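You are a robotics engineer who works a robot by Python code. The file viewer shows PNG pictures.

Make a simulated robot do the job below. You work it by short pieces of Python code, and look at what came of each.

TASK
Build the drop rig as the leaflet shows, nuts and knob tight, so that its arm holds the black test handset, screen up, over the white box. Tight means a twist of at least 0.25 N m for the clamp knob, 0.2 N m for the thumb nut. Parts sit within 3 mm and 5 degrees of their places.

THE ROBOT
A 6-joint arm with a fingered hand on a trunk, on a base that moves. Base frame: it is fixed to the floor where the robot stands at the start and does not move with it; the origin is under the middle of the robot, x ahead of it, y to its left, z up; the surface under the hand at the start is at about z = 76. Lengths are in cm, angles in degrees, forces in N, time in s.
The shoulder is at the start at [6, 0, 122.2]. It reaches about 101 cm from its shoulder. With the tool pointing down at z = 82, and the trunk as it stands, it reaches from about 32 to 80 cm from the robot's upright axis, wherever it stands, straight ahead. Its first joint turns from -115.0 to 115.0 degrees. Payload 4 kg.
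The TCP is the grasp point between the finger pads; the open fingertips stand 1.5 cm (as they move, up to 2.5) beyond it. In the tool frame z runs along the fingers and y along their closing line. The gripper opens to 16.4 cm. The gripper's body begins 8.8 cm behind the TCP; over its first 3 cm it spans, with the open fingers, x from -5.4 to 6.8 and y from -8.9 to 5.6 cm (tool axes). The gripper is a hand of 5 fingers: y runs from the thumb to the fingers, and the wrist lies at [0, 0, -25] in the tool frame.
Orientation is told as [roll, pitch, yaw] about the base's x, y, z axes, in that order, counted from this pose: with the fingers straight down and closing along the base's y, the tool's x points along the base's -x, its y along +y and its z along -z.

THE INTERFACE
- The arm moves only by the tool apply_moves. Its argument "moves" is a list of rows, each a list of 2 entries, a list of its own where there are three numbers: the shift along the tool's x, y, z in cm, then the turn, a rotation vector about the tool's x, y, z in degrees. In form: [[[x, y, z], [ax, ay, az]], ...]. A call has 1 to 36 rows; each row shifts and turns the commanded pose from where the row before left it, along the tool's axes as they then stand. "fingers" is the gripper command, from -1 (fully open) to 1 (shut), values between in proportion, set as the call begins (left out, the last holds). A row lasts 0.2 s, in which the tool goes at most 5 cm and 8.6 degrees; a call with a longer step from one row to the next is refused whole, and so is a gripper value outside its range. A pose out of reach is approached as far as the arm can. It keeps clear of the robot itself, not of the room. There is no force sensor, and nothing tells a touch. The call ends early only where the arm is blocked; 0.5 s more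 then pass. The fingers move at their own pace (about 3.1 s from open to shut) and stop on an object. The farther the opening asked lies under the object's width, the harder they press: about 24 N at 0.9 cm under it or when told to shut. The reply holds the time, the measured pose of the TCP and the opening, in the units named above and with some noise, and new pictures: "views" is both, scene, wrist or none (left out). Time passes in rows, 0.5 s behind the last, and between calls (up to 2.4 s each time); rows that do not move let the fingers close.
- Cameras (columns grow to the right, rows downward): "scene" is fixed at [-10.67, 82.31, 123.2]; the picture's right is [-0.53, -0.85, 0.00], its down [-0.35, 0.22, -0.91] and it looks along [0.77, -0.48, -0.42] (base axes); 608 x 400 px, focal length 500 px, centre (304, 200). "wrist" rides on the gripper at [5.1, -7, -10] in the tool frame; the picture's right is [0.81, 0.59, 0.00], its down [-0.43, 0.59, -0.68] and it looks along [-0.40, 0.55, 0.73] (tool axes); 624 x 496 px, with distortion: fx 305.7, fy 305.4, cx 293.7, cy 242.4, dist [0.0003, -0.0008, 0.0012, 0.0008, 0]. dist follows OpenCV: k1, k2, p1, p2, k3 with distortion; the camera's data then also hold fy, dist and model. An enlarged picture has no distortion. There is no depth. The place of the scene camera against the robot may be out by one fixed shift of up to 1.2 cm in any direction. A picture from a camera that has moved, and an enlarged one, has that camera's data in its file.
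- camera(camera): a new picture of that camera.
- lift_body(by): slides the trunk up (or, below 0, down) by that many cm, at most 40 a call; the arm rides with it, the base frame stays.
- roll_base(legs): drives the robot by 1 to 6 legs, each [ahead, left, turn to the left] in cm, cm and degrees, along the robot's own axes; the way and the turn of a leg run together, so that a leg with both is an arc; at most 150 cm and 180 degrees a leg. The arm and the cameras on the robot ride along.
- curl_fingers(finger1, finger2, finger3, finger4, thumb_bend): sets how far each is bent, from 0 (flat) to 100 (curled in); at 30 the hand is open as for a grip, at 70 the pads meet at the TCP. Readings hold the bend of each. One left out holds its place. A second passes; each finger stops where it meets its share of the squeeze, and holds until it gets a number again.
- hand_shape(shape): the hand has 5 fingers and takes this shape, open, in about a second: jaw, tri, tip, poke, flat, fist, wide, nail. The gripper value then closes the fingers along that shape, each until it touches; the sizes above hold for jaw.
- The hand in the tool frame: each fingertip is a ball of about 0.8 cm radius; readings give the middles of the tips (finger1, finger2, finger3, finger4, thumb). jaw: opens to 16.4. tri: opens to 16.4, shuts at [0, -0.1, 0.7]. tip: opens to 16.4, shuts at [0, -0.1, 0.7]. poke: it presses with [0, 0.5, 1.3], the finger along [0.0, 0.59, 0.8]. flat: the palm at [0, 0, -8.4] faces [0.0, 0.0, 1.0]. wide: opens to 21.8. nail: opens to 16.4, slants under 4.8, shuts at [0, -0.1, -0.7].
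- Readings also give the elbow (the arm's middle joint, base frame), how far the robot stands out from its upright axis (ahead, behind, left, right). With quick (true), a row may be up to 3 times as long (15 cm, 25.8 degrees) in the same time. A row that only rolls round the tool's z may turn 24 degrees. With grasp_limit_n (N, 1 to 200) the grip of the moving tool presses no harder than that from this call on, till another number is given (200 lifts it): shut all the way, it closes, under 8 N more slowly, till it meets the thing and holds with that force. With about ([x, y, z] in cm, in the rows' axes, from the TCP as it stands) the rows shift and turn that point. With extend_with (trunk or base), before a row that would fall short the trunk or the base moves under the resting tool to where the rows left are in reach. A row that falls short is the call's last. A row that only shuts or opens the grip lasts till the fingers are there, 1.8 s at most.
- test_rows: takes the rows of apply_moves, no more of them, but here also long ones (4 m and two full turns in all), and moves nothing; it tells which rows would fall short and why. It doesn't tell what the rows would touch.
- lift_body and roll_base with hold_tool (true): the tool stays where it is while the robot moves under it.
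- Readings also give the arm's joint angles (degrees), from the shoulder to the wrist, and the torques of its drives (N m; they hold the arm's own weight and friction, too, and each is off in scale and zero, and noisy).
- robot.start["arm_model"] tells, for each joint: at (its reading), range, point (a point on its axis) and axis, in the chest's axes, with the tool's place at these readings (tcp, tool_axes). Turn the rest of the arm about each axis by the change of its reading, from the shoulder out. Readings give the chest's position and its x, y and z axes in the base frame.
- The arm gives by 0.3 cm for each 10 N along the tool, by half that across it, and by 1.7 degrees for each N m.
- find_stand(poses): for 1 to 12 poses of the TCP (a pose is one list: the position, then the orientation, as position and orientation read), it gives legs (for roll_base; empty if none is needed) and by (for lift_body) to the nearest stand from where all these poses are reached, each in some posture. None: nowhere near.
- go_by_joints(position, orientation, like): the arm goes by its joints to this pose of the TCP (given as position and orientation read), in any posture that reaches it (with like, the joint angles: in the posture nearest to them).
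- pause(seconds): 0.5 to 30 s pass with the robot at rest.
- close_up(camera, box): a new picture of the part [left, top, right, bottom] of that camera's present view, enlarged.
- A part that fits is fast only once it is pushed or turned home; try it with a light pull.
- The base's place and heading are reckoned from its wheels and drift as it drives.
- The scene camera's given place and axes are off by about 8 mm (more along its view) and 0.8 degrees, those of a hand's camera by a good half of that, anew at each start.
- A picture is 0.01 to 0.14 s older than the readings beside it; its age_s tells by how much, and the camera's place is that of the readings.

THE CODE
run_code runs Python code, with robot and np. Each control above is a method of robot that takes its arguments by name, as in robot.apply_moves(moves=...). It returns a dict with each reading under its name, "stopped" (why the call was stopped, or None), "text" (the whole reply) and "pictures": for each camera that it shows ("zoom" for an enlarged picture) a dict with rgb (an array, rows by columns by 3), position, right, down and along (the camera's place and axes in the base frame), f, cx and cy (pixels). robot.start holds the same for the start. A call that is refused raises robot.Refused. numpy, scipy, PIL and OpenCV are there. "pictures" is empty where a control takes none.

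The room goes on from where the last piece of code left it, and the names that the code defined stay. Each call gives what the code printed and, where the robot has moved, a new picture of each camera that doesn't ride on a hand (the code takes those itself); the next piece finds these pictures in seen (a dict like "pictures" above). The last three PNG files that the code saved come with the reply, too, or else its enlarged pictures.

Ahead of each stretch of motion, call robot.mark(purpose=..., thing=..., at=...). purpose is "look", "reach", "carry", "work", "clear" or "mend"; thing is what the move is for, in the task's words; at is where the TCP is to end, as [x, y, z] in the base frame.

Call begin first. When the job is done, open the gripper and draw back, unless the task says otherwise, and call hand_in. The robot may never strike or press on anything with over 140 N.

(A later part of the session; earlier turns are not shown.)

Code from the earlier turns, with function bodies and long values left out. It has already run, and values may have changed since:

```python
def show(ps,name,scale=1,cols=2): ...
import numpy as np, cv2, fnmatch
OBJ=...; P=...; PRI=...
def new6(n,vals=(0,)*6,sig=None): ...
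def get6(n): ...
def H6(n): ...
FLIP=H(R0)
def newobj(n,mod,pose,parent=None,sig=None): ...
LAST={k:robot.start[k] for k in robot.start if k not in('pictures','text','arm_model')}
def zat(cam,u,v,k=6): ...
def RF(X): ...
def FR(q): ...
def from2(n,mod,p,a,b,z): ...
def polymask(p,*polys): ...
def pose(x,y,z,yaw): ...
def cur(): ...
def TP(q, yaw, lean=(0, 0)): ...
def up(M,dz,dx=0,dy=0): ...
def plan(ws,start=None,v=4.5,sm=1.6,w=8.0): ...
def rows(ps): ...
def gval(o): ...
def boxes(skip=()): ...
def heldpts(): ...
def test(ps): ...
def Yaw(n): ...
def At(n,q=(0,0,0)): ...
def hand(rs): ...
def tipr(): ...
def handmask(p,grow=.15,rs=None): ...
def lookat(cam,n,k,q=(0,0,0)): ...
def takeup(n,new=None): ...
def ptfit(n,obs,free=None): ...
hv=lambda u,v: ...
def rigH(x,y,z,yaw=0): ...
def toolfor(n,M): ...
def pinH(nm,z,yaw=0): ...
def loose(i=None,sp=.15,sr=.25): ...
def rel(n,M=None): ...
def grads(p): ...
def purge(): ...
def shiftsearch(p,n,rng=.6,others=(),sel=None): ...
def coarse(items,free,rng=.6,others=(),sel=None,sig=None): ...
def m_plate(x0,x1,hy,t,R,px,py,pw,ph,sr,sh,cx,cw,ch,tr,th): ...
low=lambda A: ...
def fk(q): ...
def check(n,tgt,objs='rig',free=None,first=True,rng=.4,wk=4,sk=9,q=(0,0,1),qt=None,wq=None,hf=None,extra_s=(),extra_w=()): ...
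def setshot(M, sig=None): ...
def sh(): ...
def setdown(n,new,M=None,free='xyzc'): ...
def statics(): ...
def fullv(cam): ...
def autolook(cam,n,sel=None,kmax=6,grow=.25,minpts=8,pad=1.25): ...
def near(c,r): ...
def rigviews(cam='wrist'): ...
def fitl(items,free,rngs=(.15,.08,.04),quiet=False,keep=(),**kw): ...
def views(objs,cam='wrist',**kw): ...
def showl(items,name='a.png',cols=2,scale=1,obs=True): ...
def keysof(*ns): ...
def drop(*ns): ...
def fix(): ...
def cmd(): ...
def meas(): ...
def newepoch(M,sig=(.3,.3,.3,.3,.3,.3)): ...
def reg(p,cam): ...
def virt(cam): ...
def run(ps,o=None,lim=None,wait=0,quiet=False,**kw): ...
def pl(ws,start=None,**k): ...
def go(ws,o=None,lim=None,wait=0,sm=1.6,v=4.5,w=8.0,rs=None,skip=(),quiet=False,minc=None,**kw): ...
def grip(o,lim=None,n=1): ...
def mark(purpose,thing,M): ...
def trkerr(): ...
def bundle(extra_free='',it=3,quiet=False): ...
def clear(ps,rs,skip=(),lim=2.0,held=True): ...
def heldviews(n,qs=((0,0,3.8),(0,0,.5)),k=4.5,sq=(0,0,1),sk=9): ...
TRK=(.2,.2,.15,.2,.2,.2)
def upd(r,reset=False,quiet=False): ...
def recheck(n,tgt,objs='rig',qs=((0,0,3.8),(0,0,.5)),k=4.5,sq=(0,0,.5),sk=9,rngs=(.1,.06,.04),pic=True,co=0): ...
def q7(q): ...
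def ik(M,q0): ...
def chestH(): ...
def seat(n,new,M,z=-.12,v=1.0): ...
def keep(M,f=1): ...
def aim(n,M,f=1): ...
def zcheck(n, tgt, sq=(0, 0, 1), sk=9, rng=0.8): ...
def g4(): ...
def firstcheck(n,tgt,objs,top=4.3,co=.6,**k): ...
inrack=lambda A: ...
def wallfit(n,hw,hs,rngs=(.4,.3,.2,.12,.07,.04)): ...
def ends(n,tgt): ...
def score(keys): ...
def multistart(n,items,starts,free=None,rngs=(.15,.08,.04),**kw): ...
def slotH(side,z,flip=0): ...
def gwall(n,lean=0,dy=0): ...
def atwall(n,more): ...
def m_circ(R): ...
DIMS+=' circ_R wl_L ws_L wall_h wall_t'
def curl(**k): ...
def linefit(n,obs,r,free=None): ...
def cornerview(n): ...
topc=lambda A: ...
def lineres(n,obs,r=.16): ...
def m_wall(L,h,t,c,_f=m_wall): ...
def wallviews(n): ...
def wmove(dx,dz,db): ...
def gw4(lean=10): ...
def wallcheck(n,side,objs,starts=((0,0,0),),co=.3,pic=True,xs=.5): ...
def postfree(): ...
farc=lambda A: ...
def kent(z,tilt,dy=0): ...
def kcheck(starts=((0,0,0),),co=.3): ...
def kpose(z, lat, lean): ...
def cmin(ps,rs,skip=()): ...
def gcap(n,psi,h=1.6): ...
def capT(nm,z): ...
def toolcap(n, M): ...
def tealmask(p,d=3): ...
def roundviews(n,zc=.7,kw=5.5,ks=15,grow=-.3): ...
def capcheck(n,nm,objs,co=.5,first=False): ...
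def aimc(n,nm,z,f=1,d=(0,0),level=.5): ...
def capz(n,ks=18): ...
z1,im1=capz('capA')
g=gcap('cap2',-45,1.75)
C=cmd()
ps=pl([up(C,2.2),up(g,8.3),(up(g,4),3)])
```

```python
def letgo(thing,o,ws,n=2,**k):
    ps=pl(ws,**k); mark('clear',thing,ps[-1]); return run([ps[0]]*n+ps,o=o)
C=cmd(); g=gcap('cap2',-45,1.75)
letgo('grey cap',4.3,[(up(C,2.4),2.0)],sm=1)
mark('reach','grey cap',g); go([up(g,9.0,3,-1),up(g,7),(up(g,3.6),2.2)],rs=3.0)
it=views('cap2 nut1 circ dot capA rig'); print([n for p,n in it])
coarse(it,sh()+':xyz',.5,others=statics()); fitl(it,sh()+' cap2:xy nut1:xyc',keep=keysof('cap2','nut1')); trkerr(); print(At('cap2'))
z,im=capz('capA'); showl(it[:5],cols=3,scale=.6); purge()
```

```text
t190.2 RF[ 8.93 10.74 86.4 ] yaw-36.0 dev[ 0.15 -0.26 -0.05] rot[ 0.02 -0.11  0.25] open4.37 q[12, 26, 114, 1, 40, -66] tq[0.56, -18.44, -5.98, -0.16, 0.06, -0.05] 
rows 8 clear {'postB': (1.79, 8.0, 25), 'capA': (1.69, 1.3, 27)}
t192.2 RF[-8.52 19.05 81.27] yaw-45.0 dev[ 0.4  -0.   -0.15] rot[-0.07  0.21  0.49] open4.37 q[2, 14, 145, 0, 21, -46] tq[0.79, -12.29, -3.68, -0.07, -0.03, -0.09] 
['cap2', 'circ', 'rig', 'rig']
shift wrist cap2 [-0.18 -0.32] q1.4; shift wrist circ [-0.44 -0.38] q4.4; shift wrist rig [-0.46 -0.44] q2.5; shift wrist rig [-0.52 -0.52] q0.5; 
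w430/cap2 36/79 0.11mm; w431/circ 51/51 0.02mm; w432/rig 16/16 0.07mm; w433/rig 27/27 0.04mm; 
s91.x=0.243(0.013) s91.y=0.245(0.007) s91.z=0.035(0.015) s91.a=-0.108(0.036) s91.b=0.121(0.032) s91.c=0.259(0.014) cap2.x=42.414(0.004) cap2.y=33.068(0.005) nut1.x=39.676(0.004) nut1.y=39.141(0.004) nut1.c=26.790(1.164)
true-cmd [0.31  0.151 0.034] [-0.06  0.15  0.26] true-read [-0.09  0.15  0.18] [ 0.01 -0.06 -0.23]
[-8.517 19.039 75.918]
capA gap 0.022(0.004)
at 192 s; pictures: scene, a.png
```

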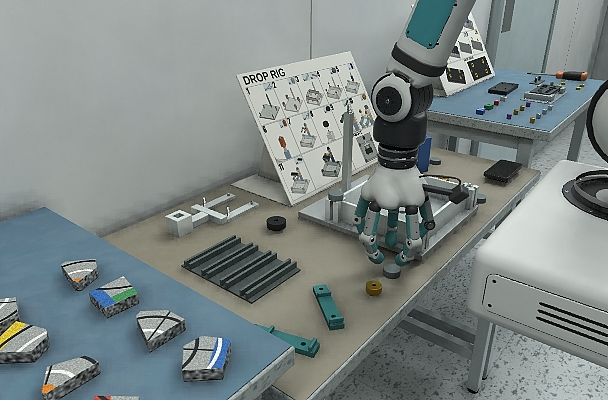

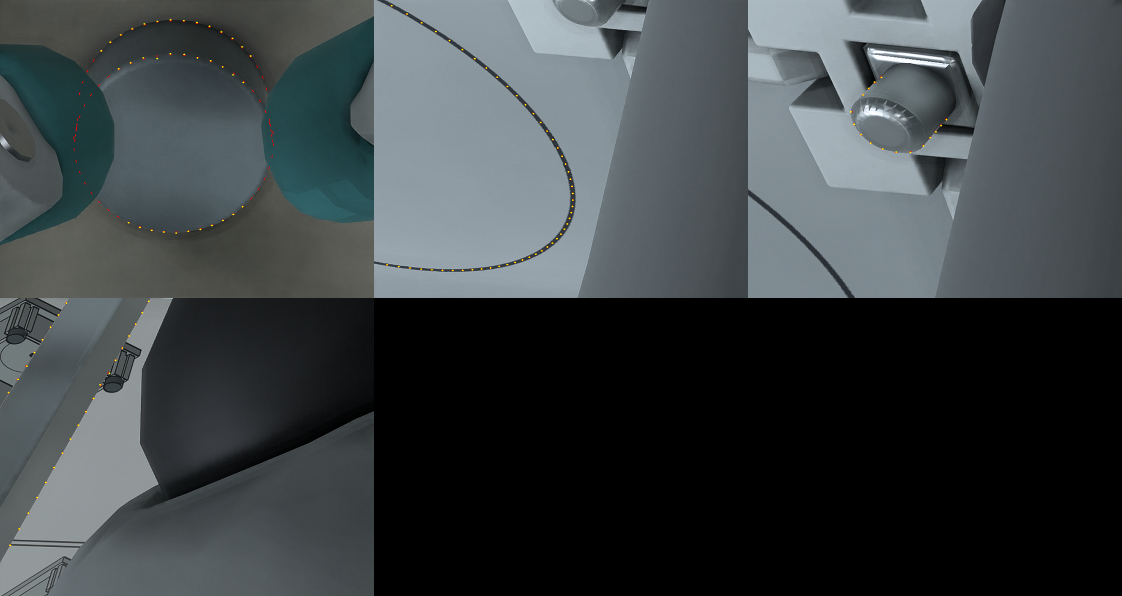

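```python
g=gcap('cap2',-45,1.77)
go([(keep(g,.75),1.6)],sm=1,rs=3.0,skip=('cap2',)); grip(0,lim=14,n=3)
def hovercap(n,nm,psi,via=(),z=1.5):
    h=takeup(n); v=get6(h); print('inhand',v.round(2)); new6(h,[-.1,.25,v[2],0,0,v[5]])
    T=TP([*RF(capT(nm,z)[:3,3])[:2]+0,RF(capT(nm,z)[:3,3])[2]-v[2]],psi); X=T@FLIP@H6(h); T[:3,3]+=capT(nm,z)[:3,3]-X[:3,3]
    return h,T
h,T=hovercap('cap2','B',-45)
C=cmd(); ws=[(up(C,1.5),1.5),up(C,T[2,3]-C[2,3]+.8,0,-1),up(T,1.6),(T,1.0)]
ps=pl(ws); clear(ps,2.3); test(ps); print(LAST['opening'],tipr())
```

```text
rows 4 clear {'table': (0.1, 4.0, 34), 'rig': (1.37, 4.0, 26), 'nut1': (0.52, 4.0, 12), 'postB': (0.75, 4.0, 24), 'wallL': (1.44, 4.0, 24)}
t193.7 RF[-8.75 18.93 77.65] yaw-45.2 dev[ 0.25 -0.3  -0.18] rot[ 0.17 -0.1   0.09] open4.42 q[3, 21, 145, 1, 14, -48] tq[0.59, -11.25, -1.96, -0.13, 0.01, -0.11] 
t195.2 RF[-8.75 18.93 77.65] yaw-45.2 dev[ 0.21 -0.11 -0.14] rot[0.17 0.04 0.09] open2.89 q[3, 21, 145, 1, 14, -48] tq[0.17, -12.39, -2.56, -0.18, -0.23, -0.03] 
inhand [-0.03 -0.08 -1.77  0.04 -0.01 25.45]
rows 8 clear {'table': (0.08, 0.0, 34), 'rig': (1.56, 8.0, 13), 'nut1': (1.06, 0.0, 12), 'postB': (0.84, 1.3, 24), 'wallL': (1.7, 1.3, 24), 'wallF': (1.78, 8.0, 27), 'held:table': (0.04, 0.0, 26), 'held:rig': (1.07, 8.0, 32), 'held:postB': (1.56, 8.0, 31), 'held:wallL': (1.67, 8.0, 17), 'held:wallF': (1.67, 8.0, 29)}
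every row is in reach
fingertips at the last pose, as now bent (base frame): [[42.8, 25.0, 84.6], [44.5, 26.7, 84.6], [46.5, 25.7, 84.6], [46.3, 23.4, 84.6], [43.9, 22.9, 84.7]]
2.89 [1.965 1.922 2.004 2.15  2.13 ]
at 195 s; pictures: scene
```

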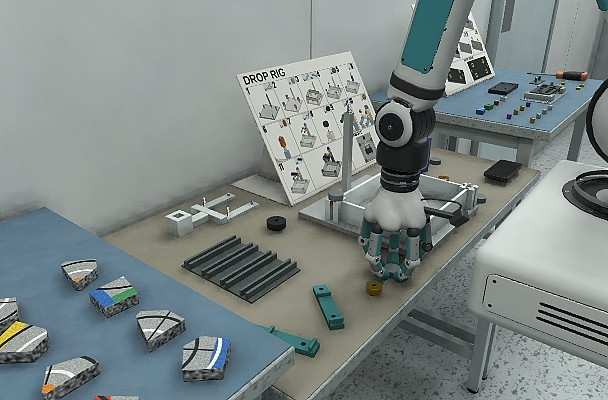

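```python
def tipc():
    f=np.array(LAST['fingertips'])[:,:2]; A=np.c_[2*f,np.ones(5)]; s=np.linalg.lstsq(A,(f**2).sum(1),rcond=None)[0]; return s[:2],np.sqrt(s[2]+s[:2]@s[:2])
print(tipc()); c=tipc()[0]; P[h+'.x']=-c[0]+.05; P[h+'.y']=c[1]+.12
def hoverT(h,nm,psi,z=1.5):
    T=TP([0,0,0],psi); X=T@FLIP@H6(h); T[:3,3]+=capT(nm,z)[:3,3]-X[:3,3]; return T
T=hoverT(h,'B',-45); C=cmd()
mark('carry','grey cap',up(T,-1.5)); go([(up(C,1.5),1.5),up(C,T[2,3]-C[2,3]+1.0,0,-.5),up(T,1.6),(T,1.0)],rs=2.3)
_=capcheck(h,'B','circ dot rig capA wallL',first=True)
```

```text
(array([-0.089, -0.091]), np.float64(2.036637446195384))
rows 8 clear {'table': (0.08, 0.0, 34), 'rig': (1.59, 8.0, 27), 'nut1': (1.06, 0.0, 12), 'postB': (0.86, 1.3, 24), 'wallL': (1.71, 8.0, 20), 'wallF': (1.78, 8.0, 27), 'held:table': (0.04, 0.0, 26), 'held:rig': (1.07, 8.0, 32), 'held:postB': (1.56, 8.0, 31), 'held:wallL': (1.67, 8.0, 17), 'held:wallF': (1.67, 8.0, 29)}
t197.3 RF[-9.05 11.   85.24] yaw-45.0 dev[ 0.19 -0.44 -0.02] rot[ 0.28 -0.14 -0.11] open2.89 q[18, 7, 144, 1, 29, -62] tq[0.85, -10.88, -4.31, -0.23, -0.15, -0.01] 
['circ', 'capA', 'wallL']
shift wrist circ [0.13 0.17] q4.7; shift wrist capA [0.3  0.05] q3.3; 
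shift wrist cap2h [0.08 0.13] q2.3; shift scene cap2h [-0.06 -0.11] q2.2; 
w435/cap2h 18/79 0.06mm; s436/cap2h 10/82 0.05mm; w437/circ 44/53 0.01mm; w438/capA 31/71 0.10mm; w439/wallL 37/78 0.03mm; 
cap2h.x=0.063(0.015) cap2h.y=0.113(0.020) cap2h.z=-1.608(0.025) cap2h.a=0.294(0.485) cap2h.b=-0.527(0.405) s94.x=0.190(0.009) s94.y=0.041(0.035) s94.z=-0.029(0.018) s94.a=0.170(0.063) s94.b=-0.015(0.065) s94.c=-0.073(0.098)
true-cmd [ 0.193 -0.024 -0.03 ] [ 0.16 -0.07 -0.07] true-read [ 0.    0.42 -0.01] [-0.13  0.07  0.04]
rel [  0.2     0.093   1.632  -0.01   -0.65  -19.625]
at 197 s; pictures: scene, a.png
```

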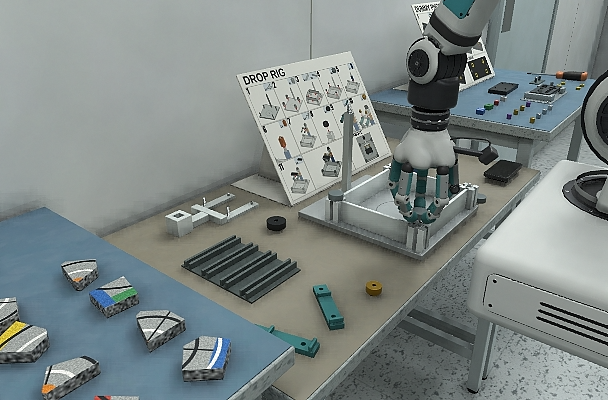

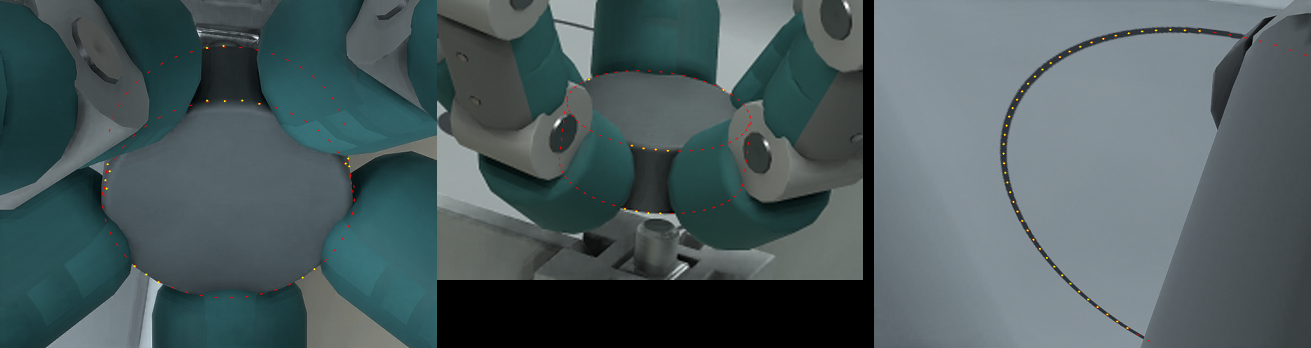

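```python
go([(aimc(h,'B',.85,.85),.6)],sm=1)
_=capcheck(h,'B','circ dot rig capA wallL',co=.3)
```

```text
t198.4 RF[-9.21 10.9  84.46] yaw-45.0 dev[ 0.3  -0.32 -0.11] rot[-0.1   0.04 -0.1 ] open2.89 q[17, 8, 144, 0, 28, -61] tq[0.98, -10.79, -4.05, -0.16, -0.11, -0.11] 
['circ', 'capA', 'wallL']
shift wrist circ [0.3 0. ] q4.8; shift wrist capA [0.11 0.02] q3.1; 
w440/cap2h 21/79 0.12mm; s441/cap2h 9/81 0.07mm; w442/circ 44/53 0.02mm; w443/capA 29/70 0.11mm; w444/wallL 34/69 0.04mm; 
cap2h.x=0.073(0.016) cap2h.y=0.128(0.021) cap2h.z=-1.625(0.026) cap2h.a=-0.135(0.572) cap2h.b=-0.353(0.439) s95.x=0.207(0.008) s95.y=-0.008(0.037) s95.z=0.000(0.018) s95.a=-0.197(0.066) s95.b=-0.008(0.064) s95.c=-0.023(0.107)
true-cmd [ 0.193 -0.076  0.   ] [-0.19  0.06 -0.02] true-read [-0.1   0.25  0.11] [-0.09  0.02  0.07]
rel [  0.043  -0.061   0.863  -0.505   0.219 -19.585]
at 198 s; pictures: scene, a.png
```

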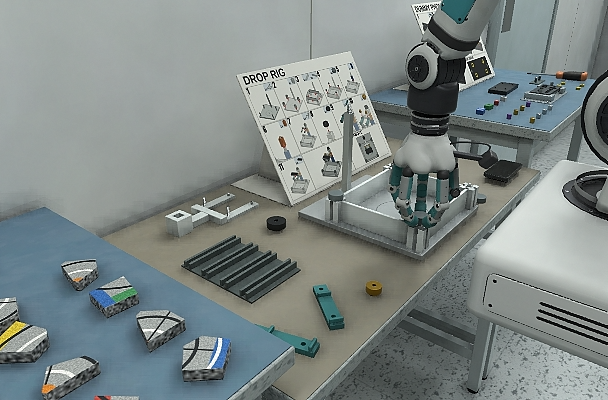

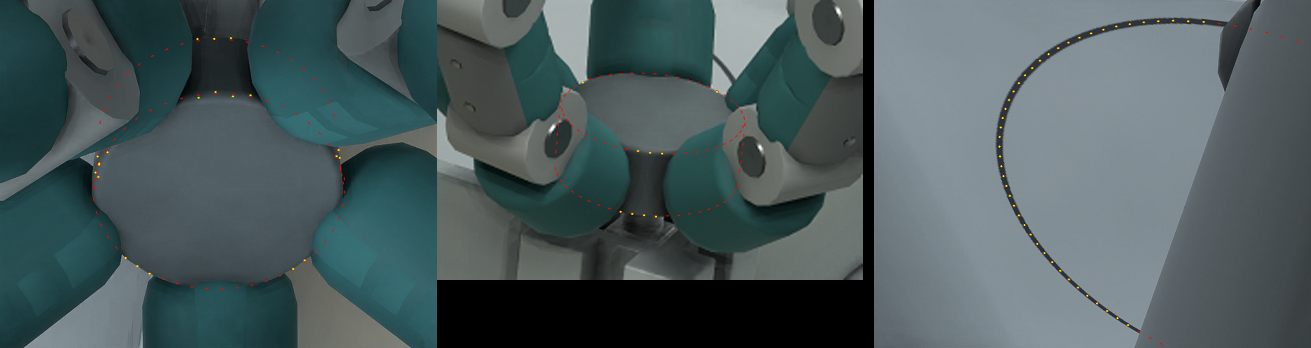

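```python
def presscap(nm,dz=1.72,d=(0,0)):
    C=cmd(); T=up(C,-dz,*d); mark('work','grey cap',T); go([(up(C,-.5,*d),.3),(T,.45)],sm=1,wait=1)
    n='cap'+nm; x=RF(pinH(nm,0)[:3,3]); newobj(n,'cap',[np.sign(x[0])*P['plate_px'],np.sign(x[1])*P['plate_py'],P['post_h'],0,0,0],'rig'); OBJ[n].update(free='',ghost=True)
    z,im=capz(n); show([im],'a.png',1,1); return z
presscap('B',1.75,(-.02,.03)); print(LAST['fingertips'])
```

```text
t200.0 RF[-9.23 10.93 82.71] yaw-45.0 dev[ 0.21 -0.27  0.76] rot[-0.1 -0.1 -0.1] open2.98 q[18, 10, 144, 0, 26, -61] tq[1.55, -4.2, 0.41, -0.46, -0.74, -0.09] 
capB gap 0.010(0.017)
[[1.77, -0.54, 0.43], [1.08, 1.59, 0.63], [-1.16, 1.63, 0.43], [-1.92, -0.7, 0.53], [-0.01, -1.99, 0.51]]
at 200 s; pictures: scene, a.png
```

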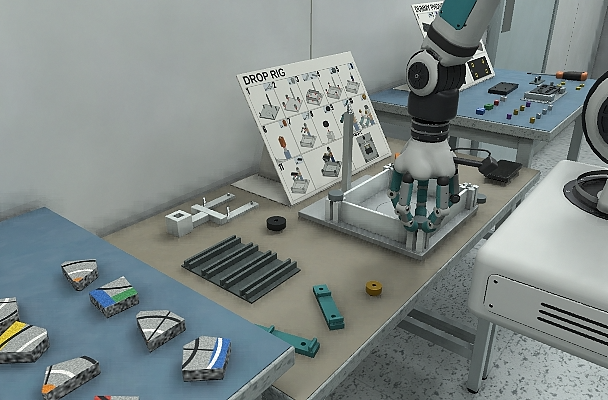

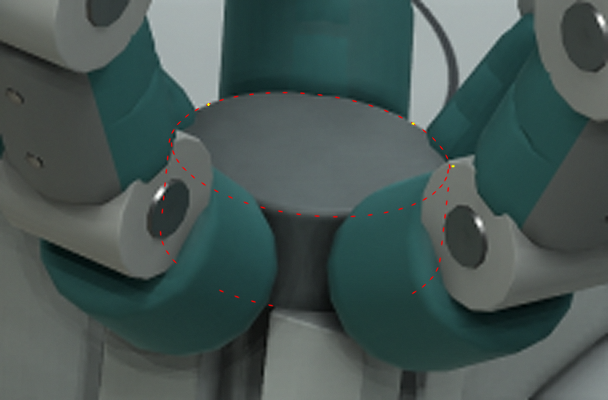

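```python
def pullcap(nm,dz=1.15):
    T=up(cmd(),dz); mark('work','grey cap',T); go([(T,.5)],sm=1); z,im=capz('cap'+nm); show([im],'a.png',1,1); return z
pullcap('B')
for psi in (0,-10,-60,-66,-72,-80):
    g=gcap('cap3',psi,1.75); print(psi, end=' '); clear([up(g,8),g],2.95,skip=('cap3','table'),lim=1.5,held=False)
```

```text
t201.1 RF[-9.23 10.93 83.86] yaw-45.0 dev[ 0.11 -0.2  -0.33] rot[-0.03 -0.03 -0.1 ] open2.92 q[18, 10, 144, 0, 26, -62] tq[2.32, -12.43, -4.97, -0.66, 0.28, -0.09] 
capB gap 0.009(0.012)
0 rows 1 clear {'rig': (1.31, 1.0, 19), 'postC': (1.22, 1.0, 10)}
-10 rows 1 clear {'rig': (0.95, 1.0, 12), 'postC': (0.26, 1.0, 10)}
-60 rows 1 clear {'rig': (0.89, 1.0, 12), 'postC': (0.13, 1.0, 10), 'wallR': (0.95, 1.0, 10)}
-66 rows 1 clear {'rig': (1.08, 1.0, 12), 'postC': (0.71, 1.0, 10), 'wallR': (1.22, 1.0, 10)}
-72 rows 1 clear {'rig': (1.31, 1.0, 12), 'postC': (1.22, 1.0, 3)}
-80 rows 1 clear {'rig': (1.01, 1.0, 5), 'postC': (0.45, 1.0, 3)}
at 201 s; pictures: scene, a.png
```

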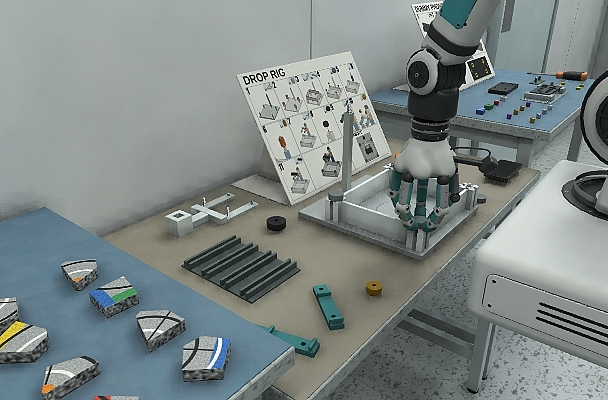

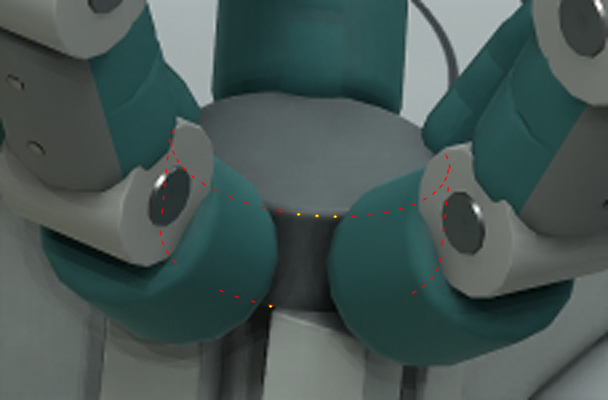

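```python
OBJ['cap2h']['ghost']=True; OBJ['capB'].pop('ghost',None)
C=cmd(); g=gcap('cap3',0,1.77)
ws=[up(g,9.0,0,3),up(g,7),(up(g,3.6),2.2)]; ps=pl(ws,start=up(C,2.4)); c=clear(ps,3.0); t=test(pl([(up(C,2.4),2.0)],sm=1)+ps[1:]+[g])
assert 'every row' in t and min(x[0] for x in c.values())>.7
letgo('grey cap',4.4,[(up(C,2.4),2.0)],sm=1)
mark('reach','grey cap',g); go(ws)
it=views('cap3 nut2 circ dot capA capB rig orange blue'); print([n for p,n in it])
coarse(it,sh()+':xyz',.5,others=statics()); fitl(it,sh()+' cap3:xy nut2:xyc',keep=keysof('cap3','nut2')); trkerr(); print(At('cap3'))
z,im=capz('capB'); showl(it[:6],cols=3,scale=.6); purge()
```

```text
rows 10 clear {'postC': (1.84, 10.0, 19), 'capB': (1.51, 1.0, 13)}
every row is in reach
fingertips at the last pose, as now bent (base frame): [[53.1, -3.8, 77.1], [53.2, -1.5, 77.0], [55.3, -0.7, 77.1], [56.7, -2.6, 77.1], [55.4, -4.5, 77.1]]
t203.3 RF[-9.23 10.93 86.26] yaw-45.0 dev[ 0.06 -0.41 -0.08] rot[-0.1   0.04 -0.1 ] open4.42 q[18, 5, 144, 0, 31, -61] tq[0.59, -10.14, -4.98, -0.07, 0.1, -0.11] 
t206.3 RF[ -8.91 -18.47  81.29] yaw0.0 dev[ 0.01 -0.38 -0.03] rot[-0.   -0.    0.19] open4.42 q[53, 32, 113, 0, 35, -142] tq[0.37, -20.09, -5.31, -0.24, -0.19, 0.01] 
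['cap3', 'circ', 'dot', 'capA', 'rig', 'dot', 'orange', 'blue']
shift wrist cap3 [ 0.02 -0.1 ] q1.5; shift wrist circ [ 0.02 -0.06] q4.7; shift wrist dot [-0.02 -0.05] q4.6; shift wrist capA [-0.41 -0.5 ] q0.0; shift wrist rig [-0.15  0.51] q0.0; shift wrist dot [-0.02 -0.05] q4.6; shift wrist orange [ 0.06 -0.06] q4.0; shift wrist blue [ 0.   -0.16] q3.2; 
w447/cap3 35/79 0.15mm; w448/circ 30/71 0.06mm; w449/dot 32/32 0.03mm; w452/dot 32/32 0.03mm; w453/orange 56/131 0.16mm; w454/blue 8/16 0.06mm; 
s99.x=0.117(0.016) s99.y=-0.013(0.010) s99.z=0.119(0.016) s99.a=-0.194(0.038) s99.b=0.201(0.046) s99.c=0.085(0.045) cap3.x=54.559(0.012) cap3.y=-2.470(0.010) nut2.x=65.531(0.003) nut2.y=-2.821(0.003) nut2.c=33.032(0.803)
true-cmd [ 0.106 -0.051  0.119] [-0.12  0.25  0.08] true-read [0.1  0.33 0.15] [-0.12  0.25 -0.11]
[ -8.925 -18.515  75.918]
capB gap 0.013(0.004)
at 206 s; pictures: scene, a.png
```

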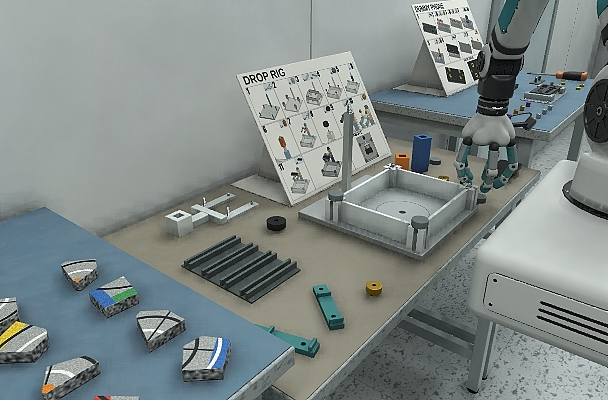

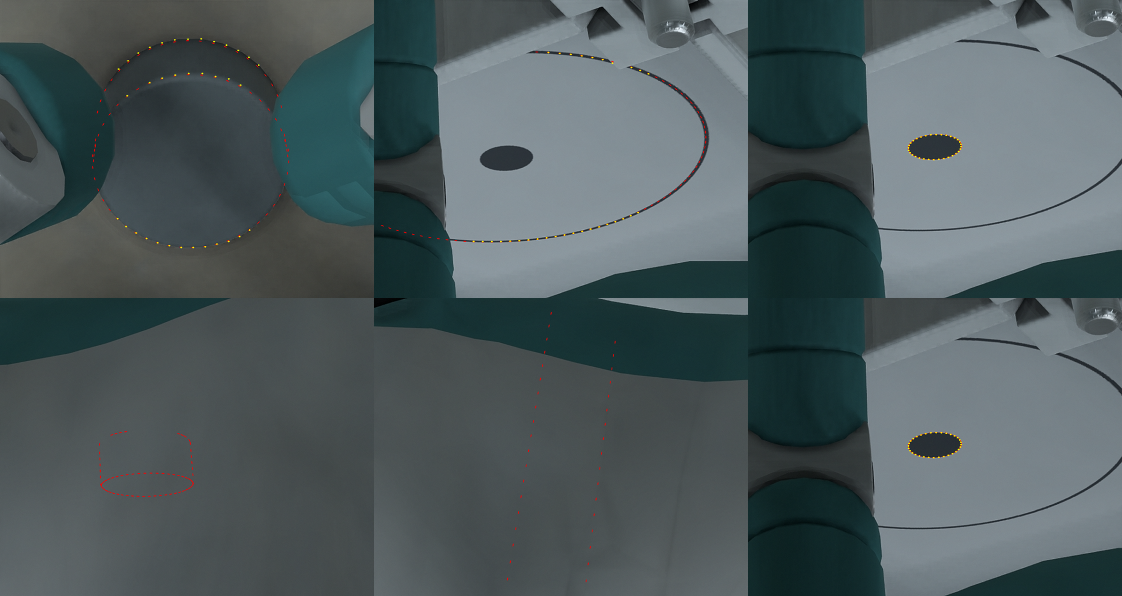

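```python
g=gcap('cap3',0,1.77)
go([(keep(g,.75),1.6)],sm=1,rs=3.0,skip=('cap3',)); grip(0,lim=14,n=3)
def takecap(n):
    h=takeup(n); v=get6(h); c=tipc()[0]; print('inhand',v.round(2),'tips',c.round(2)); new6(h,[-c[0],c[1]+.18,-1.63,0,0,v[5]]); return h
h=takecap('cap3'); assert 2.2<LAST['opening']<3.3
T=hoverT(h,'C',-15); C=cmd()
mark('carry','grey cap',up(T,-1.5)); go([(up(C,1.5),1.5),up(C,T[2,3]-C[2,3]+1.0,0,.5),up(T,1.6),(T,1.0)],rs=2.3)
_=capcheck(h,'C','circ dot capA capB wallR',first=True)
```

```text
rows 4 clear {'table': (0.01, 4.0, 6), 'rig': (1.27, 4.0, 19), 'postC': (1.23, 4.0, 17), 'wallR': (1.53, 2.7, 17)}
t207.4 RF[ -9.   -18.48  77.57] yaw-0.1 dev[ 0.26 -0.33 -0.08] rot[0.01 0.19 0.25] open4.43 q[53, 37, 112, 0, 31, -142] tq[0.5, -18.79, -4.24, -0.13, -0.28, -0.06] 
t208.5 RF[ -9.   -18.48  77.57] yaw-0.1 dev[ 0.28 -0.3   0.08] rot[ 0.21 -0.21  0.26] open2.62 q[53, 37, 112, 1, 31, -143] tq[0.6, -18.75, -4.1, -0.15, 0.0, -0.01] 
inhand [ -0.02   0.01  -1.77   0.03  -0.06 -19.51] tips [0.11 0.06]
rows 8 clear {'table': (-0.01, 0.0, 6), 'rig': (1.41, 8.0, 13), 'postC': (1.25, 1.3, 17), 'wallR': (1.71, 8.0, 20), 'wallF': (1.62, 8.0, 13), 'held:table': (0.1, 0.0, 26), 'held:rig': (1.07, 8.0, 32), 'held:postC': (1.57, 8.0, 16), 'held:wallR': (1.67, 8.0, 18), 'held:wallF': (1.67, 8.0, 21)}
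t210.5 RF[ -8.88 -11.17  85.1 ] yaw-15.0 dev[ 0.2  -0.51 -0.05] rot[0.15 0.17 0.09] open2.57 q[47, 21, 123, 0, 36, -121] tq[0.83, -16.69, -5.39, -0.11, -0.03, -0.1] 
['circ', 'dot', 'capA', 'capB']
shift wrist circ [0.18 0.  ] q4.8; shift wrist dot [0.13 0.02] q4.6; shift wrist capA [ 0.11 -0.25] q0.6; shift wrist capB [0.19 0.03] q3.4; 
shift wrist cap3h [-0.02 -0.07] q1.7; shift scene cap3h [-0.14  0.13] q0.9; 
w456/cap3h 17/80 0.06mm; s457/cap3h 11/81 0.04mm; w458/circ 20/50 0.03mm; w459/dot 32/32 0.02mm; w460/capA 9/71 0.03mm; w461/capB 23/68 0.08mm; 
cap3h.x=-0.121(0.015) cap3h.y=0.162(0.027) cap3h.z=-1.672(0.029) cap3h.a=-0.706(0.639) cap3h.b=-1.545(0.629) s102.x=0.204(0.029) s102.y=-0.068(0.013) s102.z=-0.064(0.033) s102.a=0.209(0.086) s102.b=0.055(0.047) s102.c=0.071(0.070)
true-cmd [ 0.17  -0.132 -0.064] [ 0.22 -0.02  0.07] true-read [-0.03  0.38 -0.02] [ 0.07 -0.18 -0.02]
rel [  0.14   -0.195   1.395  -0.864  -1.327 -34.442]
at 211 s; pictures: scene, a.png
```

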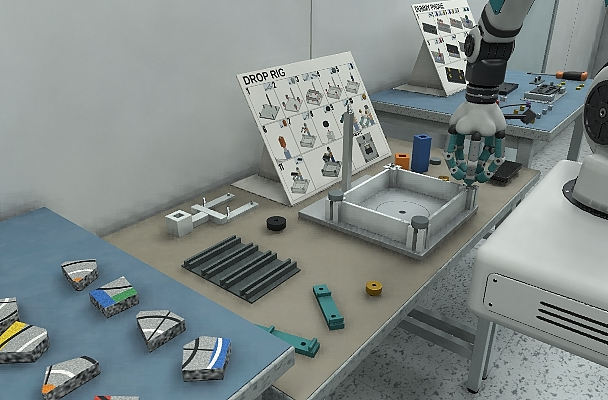

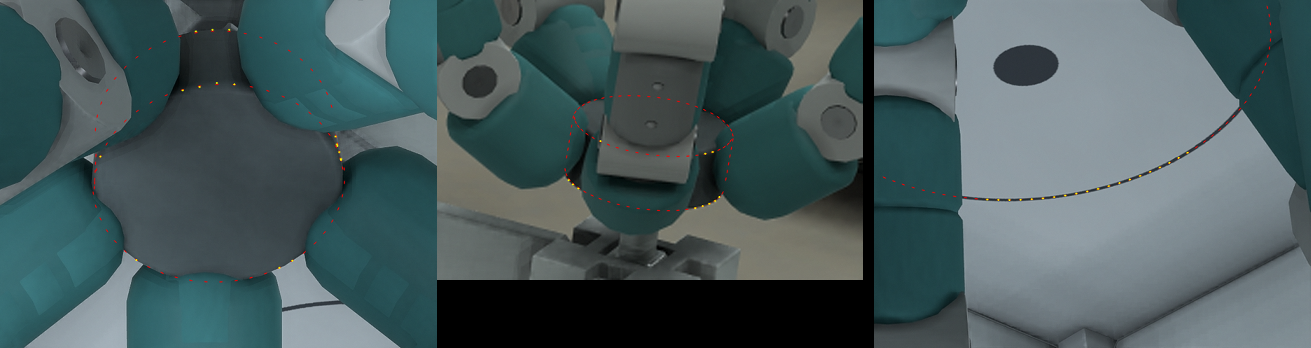

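```python
go([(aimc(h,'C',.85,.9,level=.3),.6)],sm=1)
_=capcheck(h,'C','circ dot capA capB wallR',co=.3)
```

```text
t211.4 RF[ -8.99 -11.    84.55] yaw-15.0 dev[ 0.25 -0.44 -0.07] rot[-0.13 -0.23  0.09] open2.57 q[47, 22, 123, 0, 35, -121] tq[0.51, -16.8, -5.27, -0.17, -0.11, -0.05] 
['circ', 'dot', 'capA', 'capB']
shift wrist circ [ 0.04 -0.02] q4.7; shift wrist dot [-0.02 -0.03] q4.6; shift wrist capA [-0.32  0.32] q0.2; shift wrist capB [0.03 0.12] q3.3; 
w462/cap3h 19/80 0.09mm; s463/cap3h 11/81 0.09mm; w464/circ 30/94 0.01mm; w465/dot 32/32 0.01mm; w466/capA 4/71 0.16mm; w467/capB 22/68 0.06mm; 
cap3h.x=-0.114(0.014) cap3h.y=0.162(0.024) cap3h.z=-1.683(0.026) cap3h.a=-1.087(0.611) cap3h.b=-2.072(0.632) s103.x=0.186(0.032) s103.y=0.015(0.010) s103.z=-0.072(0.029) s103.a=0.047(0.081) s103.b=-0.328(0.049) s103.c=0.144(0.081)
true-cmd [ 0.18  -0.048 -0.072] [-0.06 -0.32  0.15] true-read [-0.07  0.39 -0.  ] [ 0.07 -0.1   0.06]
rel [  0.042   0.062   0.829  -1.365  -1.652 -34.361]
at 211 s; pictures: scene, a.png
```

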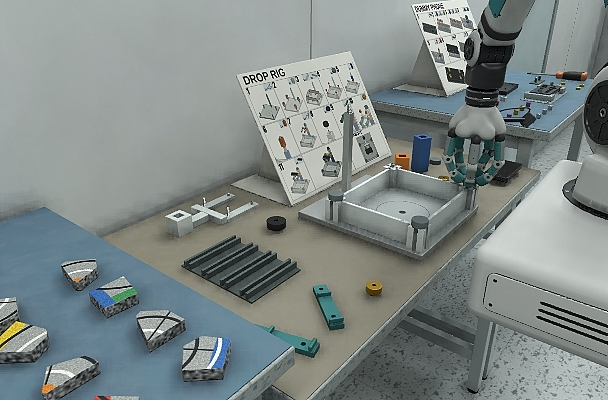

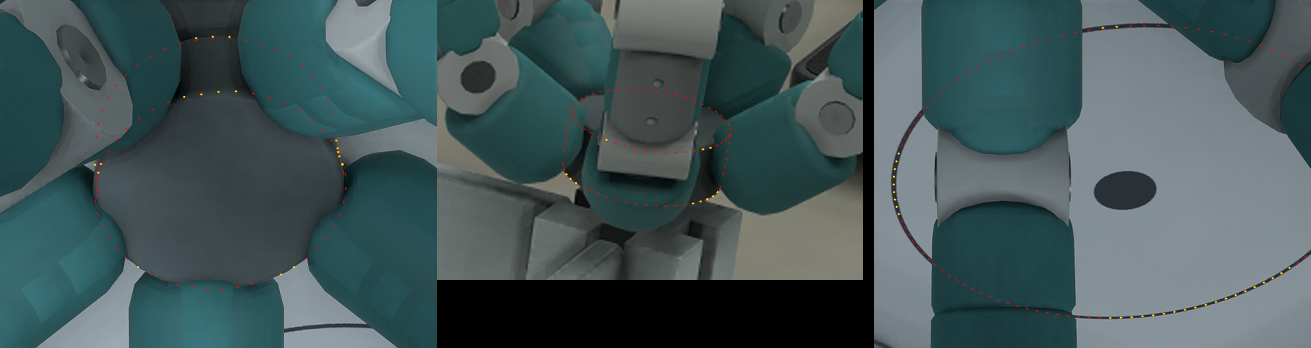

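```python
presscap('C',1.72,(-.02,-.03)); print(LAST['fingertips'])
```

```text
t213.0 RF[ -9.01 -11.03  82.83] yaw-15.0 dev[ 0.15 -0.39  0.68] rot[-0.18 -0.42  0.19] open2.60 q[47, 23, 123, 0, 34, -121] tq[0.65, -9.48, -1.71, -0.02, -0.77, -0.08] 
capC gap -0.021(0.067)
[[1.97, -0.76, 0.55], [1.24, 1.68, 0.61], [-1.16, 1.47, 0.65], [-1.69, -0.56, 0.5], [0.01, -2.0, 0.61]]
at 213 s; pictures: scene, a.png
```

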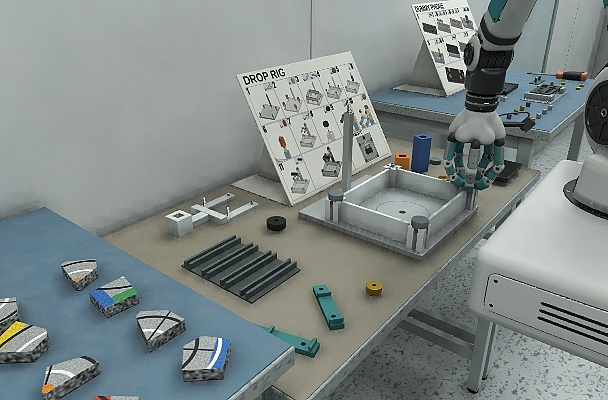

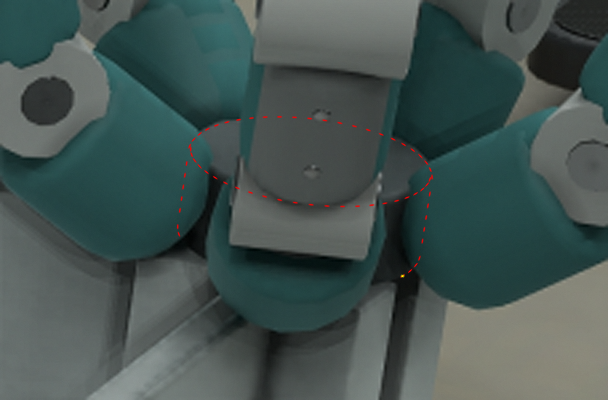

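```python
pullcap('C',1.1)
for psi in (4,-4,-12,-68,-77,-85):
    g=gcap('cap4',psi,1.75); print(psi, end=' '); clear([up(g,12),g],2.95,skip=('cap4','table'),lim=1.8,held=False)
for psi in (0,-10,-20,-30,-40,-50,-60,-70,-80,-90):
    T=hoverT(h,'D',psi); print(psi, end=' '); clear([up(T,6),up(T,-1.6)],3.0,skip=('postD','wallR','wallK'),lim=2,held=False)
```

```text
t214.1 RF[ -9.01 -11.03  83.93] yaw-15.0 dev[ 0.17 -0.51 -0.33] rot[-0.13 -0.23  0.39] open2.60 q[47, 23, 123, 0, 34, -121] tq[0.15, -17.44, -5.14, -0.04, 0.63, 0.03] 
capC gap 0.034(0.012)
4 rows 1 clear {'blue': (0.36, 1.0, 17)}
-4 rows 1 clear {'blue': (1.15, 1.0, 17)}
-12 rows 1 clear {'blue': (0.67, 1.0, 10)}
-68 rows 1 clear {'blue': (0.36, 1.0, 10)}
-77 rows 1 clear {'blue': (1.24, 1.0, 10)}
-85 rows 1 clear {'blue': (0.58, 1.0, 3)}
0 rows 1 clear {'rig': (1.34, 1.0, 13)}
-10 rows 1 clear {'rig': (1.36, 1.0, 13)}
-20 rows 1 clear {'rig': (1.4, 1.0, 13)}
-30 rows 1 clear {'rig': (1.46, 1.0, 13)}
-40 rows 1 clear {'rig': (1.47, 1.0, 13)}
-50 rows 1 clear {'rig': (1.41, 1.0, 13), 'orange': (1.94, 1.0, 26)}
-60 rows 1 clear {'rig': (1.37, 1.0, 13)}
-70 rows 1 clear {'rig': (1.34, 1.0, 13)}
-80 rows 1 clear {'rig': (1.33, 1.0, 13)}
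-90 rows 1 clear {'rig': (1.34, 1.0, 13)}
at 214 s; pictures: scene, a.png
```

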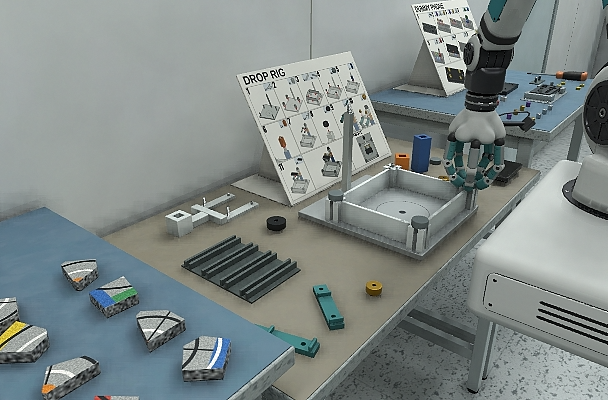

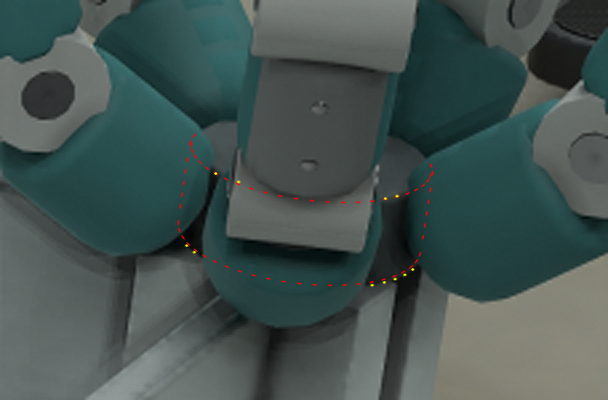

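```python
OBJ['cap3h']['ghost']=True; OBJ['capC'].pop('ghost',None)
C=cmd(); g=gcap('cap4',-4,1.77)
ws=[up(g,8.8,-9,3),up(g,7.5,-1,-1.8),(up(g,4,0,-.3),2.2)]; ps=pl(ws,start=up(C,2.4)); c=clear(ps,3.0); t=test(pl([(up(C,2.4),2.0)],sm=1)+ps[1:]+[g])
assert 'every row' in t and min(x[0] for x in c.values())>.9
letgo('grey cap',4.4,[(up(C,2.4),2.0)],sm=1)
mark('reach','grey cap',g); go(ws)
it=views('cap4 blue orange nut2 circ'); print([n for p,n in it])
coarse(it,sh()+':xyz',.5,others=statics()); fitl(it,sh()+' cap4:xy blue:xyc orange:xyc',keep=keysof('cap4','blue','orange')); trkerr(); print(At('cap4'),At('blue'),Yaw('blue'))
z,im=capz('capC'); showl(it[:6],cols=3,scale=.6); purge()
```

```text
rows 11 clear {'blue': (1.32, 11.0, 17), 'capC': (1.59, 1.0, 13)}
every row is in reach
fingertips at the last pose, as now bent (base frame): [[75.1, -12.6, 77.0], [75.3, -10.0, 77.0], [77.5, -9.6, 77.0], [78.7, -11.5, 77.1], [77.4, -13.3, 77.0]]
t216.4 RF[ -9.01 -11.03  86.33] yaw-15.0 dev[ 0.28 -0.23 -0.01] rot[ 0.04 -0.38  0.18] open4.28 q[47, 19, 123, 0, 37, -121] tq[0.35, -16.5, -5.4, -0.14, 0.06, -0.01] 
t219.1 RF[  8.92 -34.43  81.69] yaw-4.0 dev[ 0.3  -0.32 -0.2 ] rot[ 0.29 -0.12 -0.11] open4.28 q[50, 66, 48, 0, 65, -135] tq[0.23, -28.65, -7.88, -0.12, 0.07, -0.02] 
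['cap4', 'blue', 'nut2', 'circ']
shift wrist cap4 [-0.06  0.  ] q1.5; shift wrist blue [0.   0.16] q3.9; shift wrist nut2 [ 0.04 -0.06] q3.4; shift wrist circ [ 0.32 -0.13] q4.5; 
w470/cap4 36/80 0.06mm; w471/blue 80/144 0.14mm; w472/nut2 53/78 0.09mm; w473/circ 29/29 0.02mm; 
s107.x=0.017(0.007) s107.y=0.090(0.011) s107.z=-0.173(0.010) s107.a=0.102(0.021) s107.b=0.114(0.039) s107.c=-0.281(0.037) cap4.x=76.582(0.010) cap4.y=-11.229(0.010) blue.x=75.005(0.003) blue.y=-4.139(0.004) blue.c=-11.049(0.090) orange.x=73.375(0.003) orange.y=3.646(0.004) orange.c=53.406(0.121)
true-cmd [ 0.046  0.079 -0.174] [ 0.13  0.07 -0.28] true-read [-0.26  0.4   0.02] [-0.16  0.2  -0.17]
[  8.913 -34.12   75.918] [  9.792 -26.909  75.918] -30.53932326369807
capC gap 0.029(0.004)
at 219 s; pictures: scene, a.png
```

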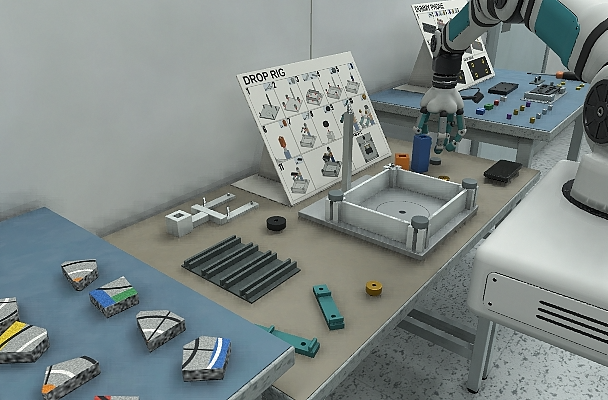

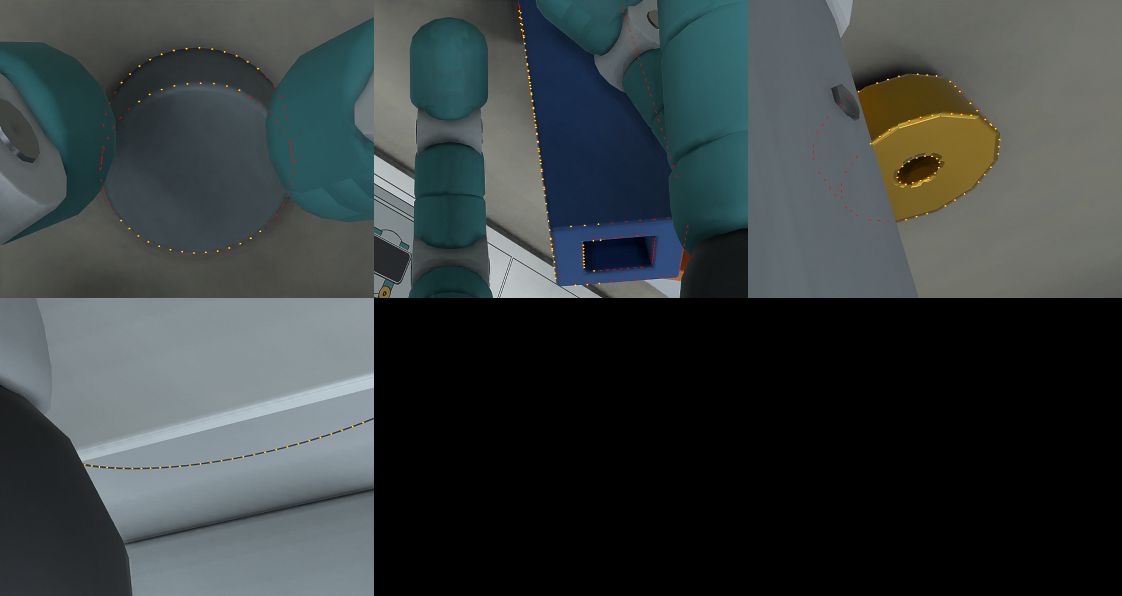

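```python
g=gcap('cap4',-4,1.77)
go([(keep(g,.75),1.6)],sm=1,rs=2.95,skip=('cap4',)); grip(0,lim=14,n=3)
h=takecap('cap4'); p=zat('wrist',312,248,1); print(p['rgb'].shape,p['f'],p['cx'],p['cy'])
im=p['rgb'].copy(); m=handmask(p); im[m]=(im[m]*.6+[100,0,0]).clip(0,255); show([p['rgb'],im],'a.png',1,2)
```

```text
rows 4 clear {'table': (0.31, 4.0, 13), 'blue': (1.1, 4.0, 17)}
t220.4 RF[  8.88 -34.18  77.86] yaw-3.8 dev[ 0.36 -0.32  0.02] rot[ 0.19 -0.15  0.18] open4.28 q[49, 69, 49, 0, 62, -135] tq[0.71, -29.47, -7.38, -0.12, -0.18, -0.04] 
t221.8 RF[  8.88 -34.18  77.86] yaw-3.8 dev[ 0.39 -0.32 -0.03] rot[ 0.09 -0.14  0.18] open2.19 q[49, 69, 49, 0, 62, -135] tq[0.55, -29.27, -7.53, -0.16, -0.16, -0.05] 
inhand [ -0.01  -0.02  -1.77  -0.03  -0.02 -15.42] tips [0.12 0.2 ]
(497, 624, 3) 304.6 294.5 243.7
at 222 s; pictures: scene, a.png
```

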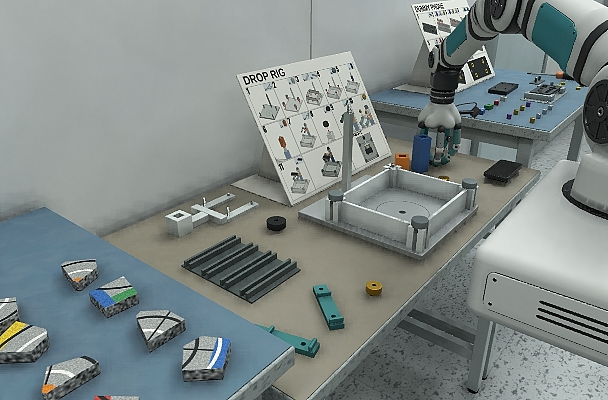

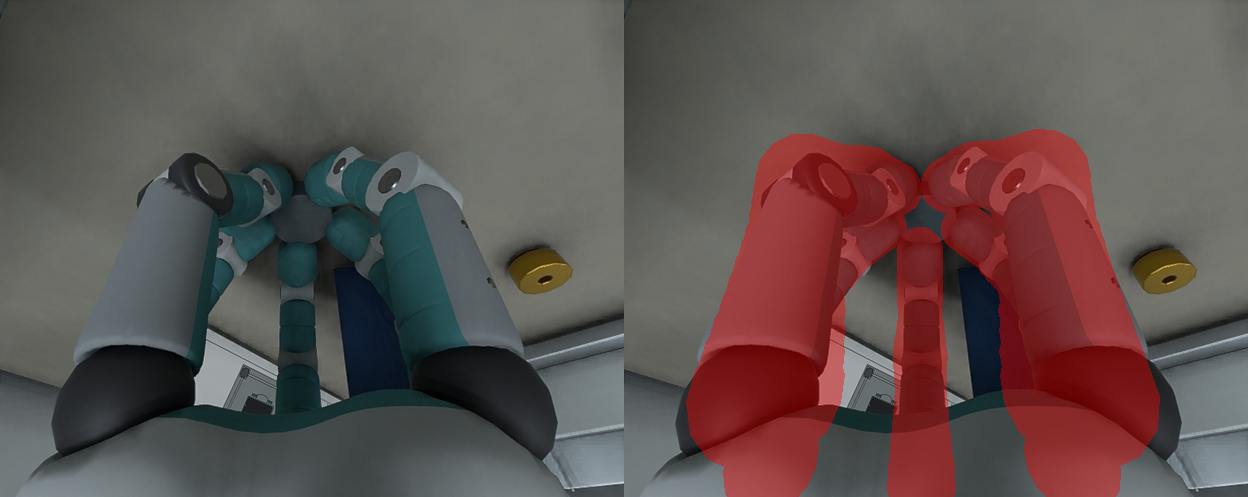

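```python
PALM=(np.array([(5,520),(47,455),(47,420),(70,360),(100,342),(203,357),(203,400),(300,408),(398,385),(412,358),(480,337),(528,352),(561,410),(561,460),(615,520)],float)-[294.5,243.7])/304.6
if '_hm' not in globals(): _hm=handmask
def handmask(p,grow=.15,rs=None):
    m=_hm(p,grow,rs).astype(np.uint8)
    if p['cam']=='wrist':
        # zoomed pictures keep the optical axis
        cv2.fillPoly(m,[np.clip(PALM*p['f']+[p['cx'],p['cy']],-2e4,2e4).astype(np.int32)],1)
    return m>0
print(tipr())
T=hoverT(h,'D',6); C=cmd()
ws=[(up(C,1.5,0,-.2),1.5),up(C,6,-1.5,-1.5),up(C,10.5,-3,0),up(T,3.6,-2,-9),up(T,1.8),(T,1.0)]
ps=pl(ws); c=clear(ps,2.2); t=test(ps)
assert 'every row' in t and min(x[0] for k,x in c.items() if 'table' not in k)>.9
mark('carry','grey cap',up(T,-1.5)); go(ws)
_=capcheck(h,'D','circ dot rig capA capB capC orange wallK',first=True)
```

```text
[2.049 2.278 2.088 1.874 1.81 ]
rows 12 clear {'table': (0.28, 0.0, 13), 'rig': (1.23, 12.0, 13), 'blue': (0.93, 2.3, 17), 'postD': (1.47, 12.0, 20), 'wallR': (1.74, 12.0, 6), 'wallK': (1.74, 12.0, 13), 'held:table': (0.39, 0.0, 22), 'held:rig': (1.07, 12.0, 32), 'held:postD': (1.58, 12.0, 16), 'held:wallR': (1.67, 12.0, 24), 'held:wallK': (1.67, 12.0, 20)}
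every row is in reach
fingertips at the last pose, as now bent (base frame): [[67.8, 8.8, 84.3], [67.3, 11.2, 84.3], [69.6, 12.2, 84.5], [71.1, 10.5, 84.4], [70.1, 8.6, 84.3]]
t224.7 RF[  9.08 -11.29  85.1 ] yaw6.0 dev[ 0.28 -0.51  0.11] rot[ 0.19  0.12 -0.01] open2.21 q[34, 38, 94, 0, 48, -129] tq[0.68, -22.62, -6.47, -0.12, -0.25, -0.05] 
['circ', 'dot', 'rig', 'orange', 'wallK']
shift wrist circ [ 0.27 -0.13] q4.7; shift wrist dot [ 0.2  -0.06] q4.8; shift wrist rig [-0.4   0.08] q2.3; shift wrist orange [0.51 0.09] q2.4; 
shift wrist cap4h [-0.08 -0.09] q1.7; shift scene cap4h [-0.24  0.15] q1.6; 
w476/cap4h 17/80 0.04mm; s477/cap4h 12/81 0.18mm; w478/circ 60/73 0.03mm; w479/dot 21/32 0.06mm; w480/rig 40/74 0.03mm; w481/orange 70/112 0.07mm; 
cap4h.x=-0.025(0.014) cap4h.y=0.401(0.014) cap4h.z=-1.837(0.013) cap4h.a=-0.336(0.407) cap4h.b=-0.731(0.644) s110.x=0.280(0.006) s110.y=-0.092(0.003) s110.z=0.074(0.011) s110.a=0.100(0.029) s110.b=0.117(0.030) s110.c=-0.208(0.016)
true-cmd [ 0.234 -0.179  0.074] [ 0.13  0.08 -0.21] true-read [-0.04  0.33 -0.04] [-0.06 -0.04 -0.2 ]
rel [ 0.322 -0.148  1.368 -0.128 -0.684 -9.633]
at 225 s; pictures: scene, a.png
```

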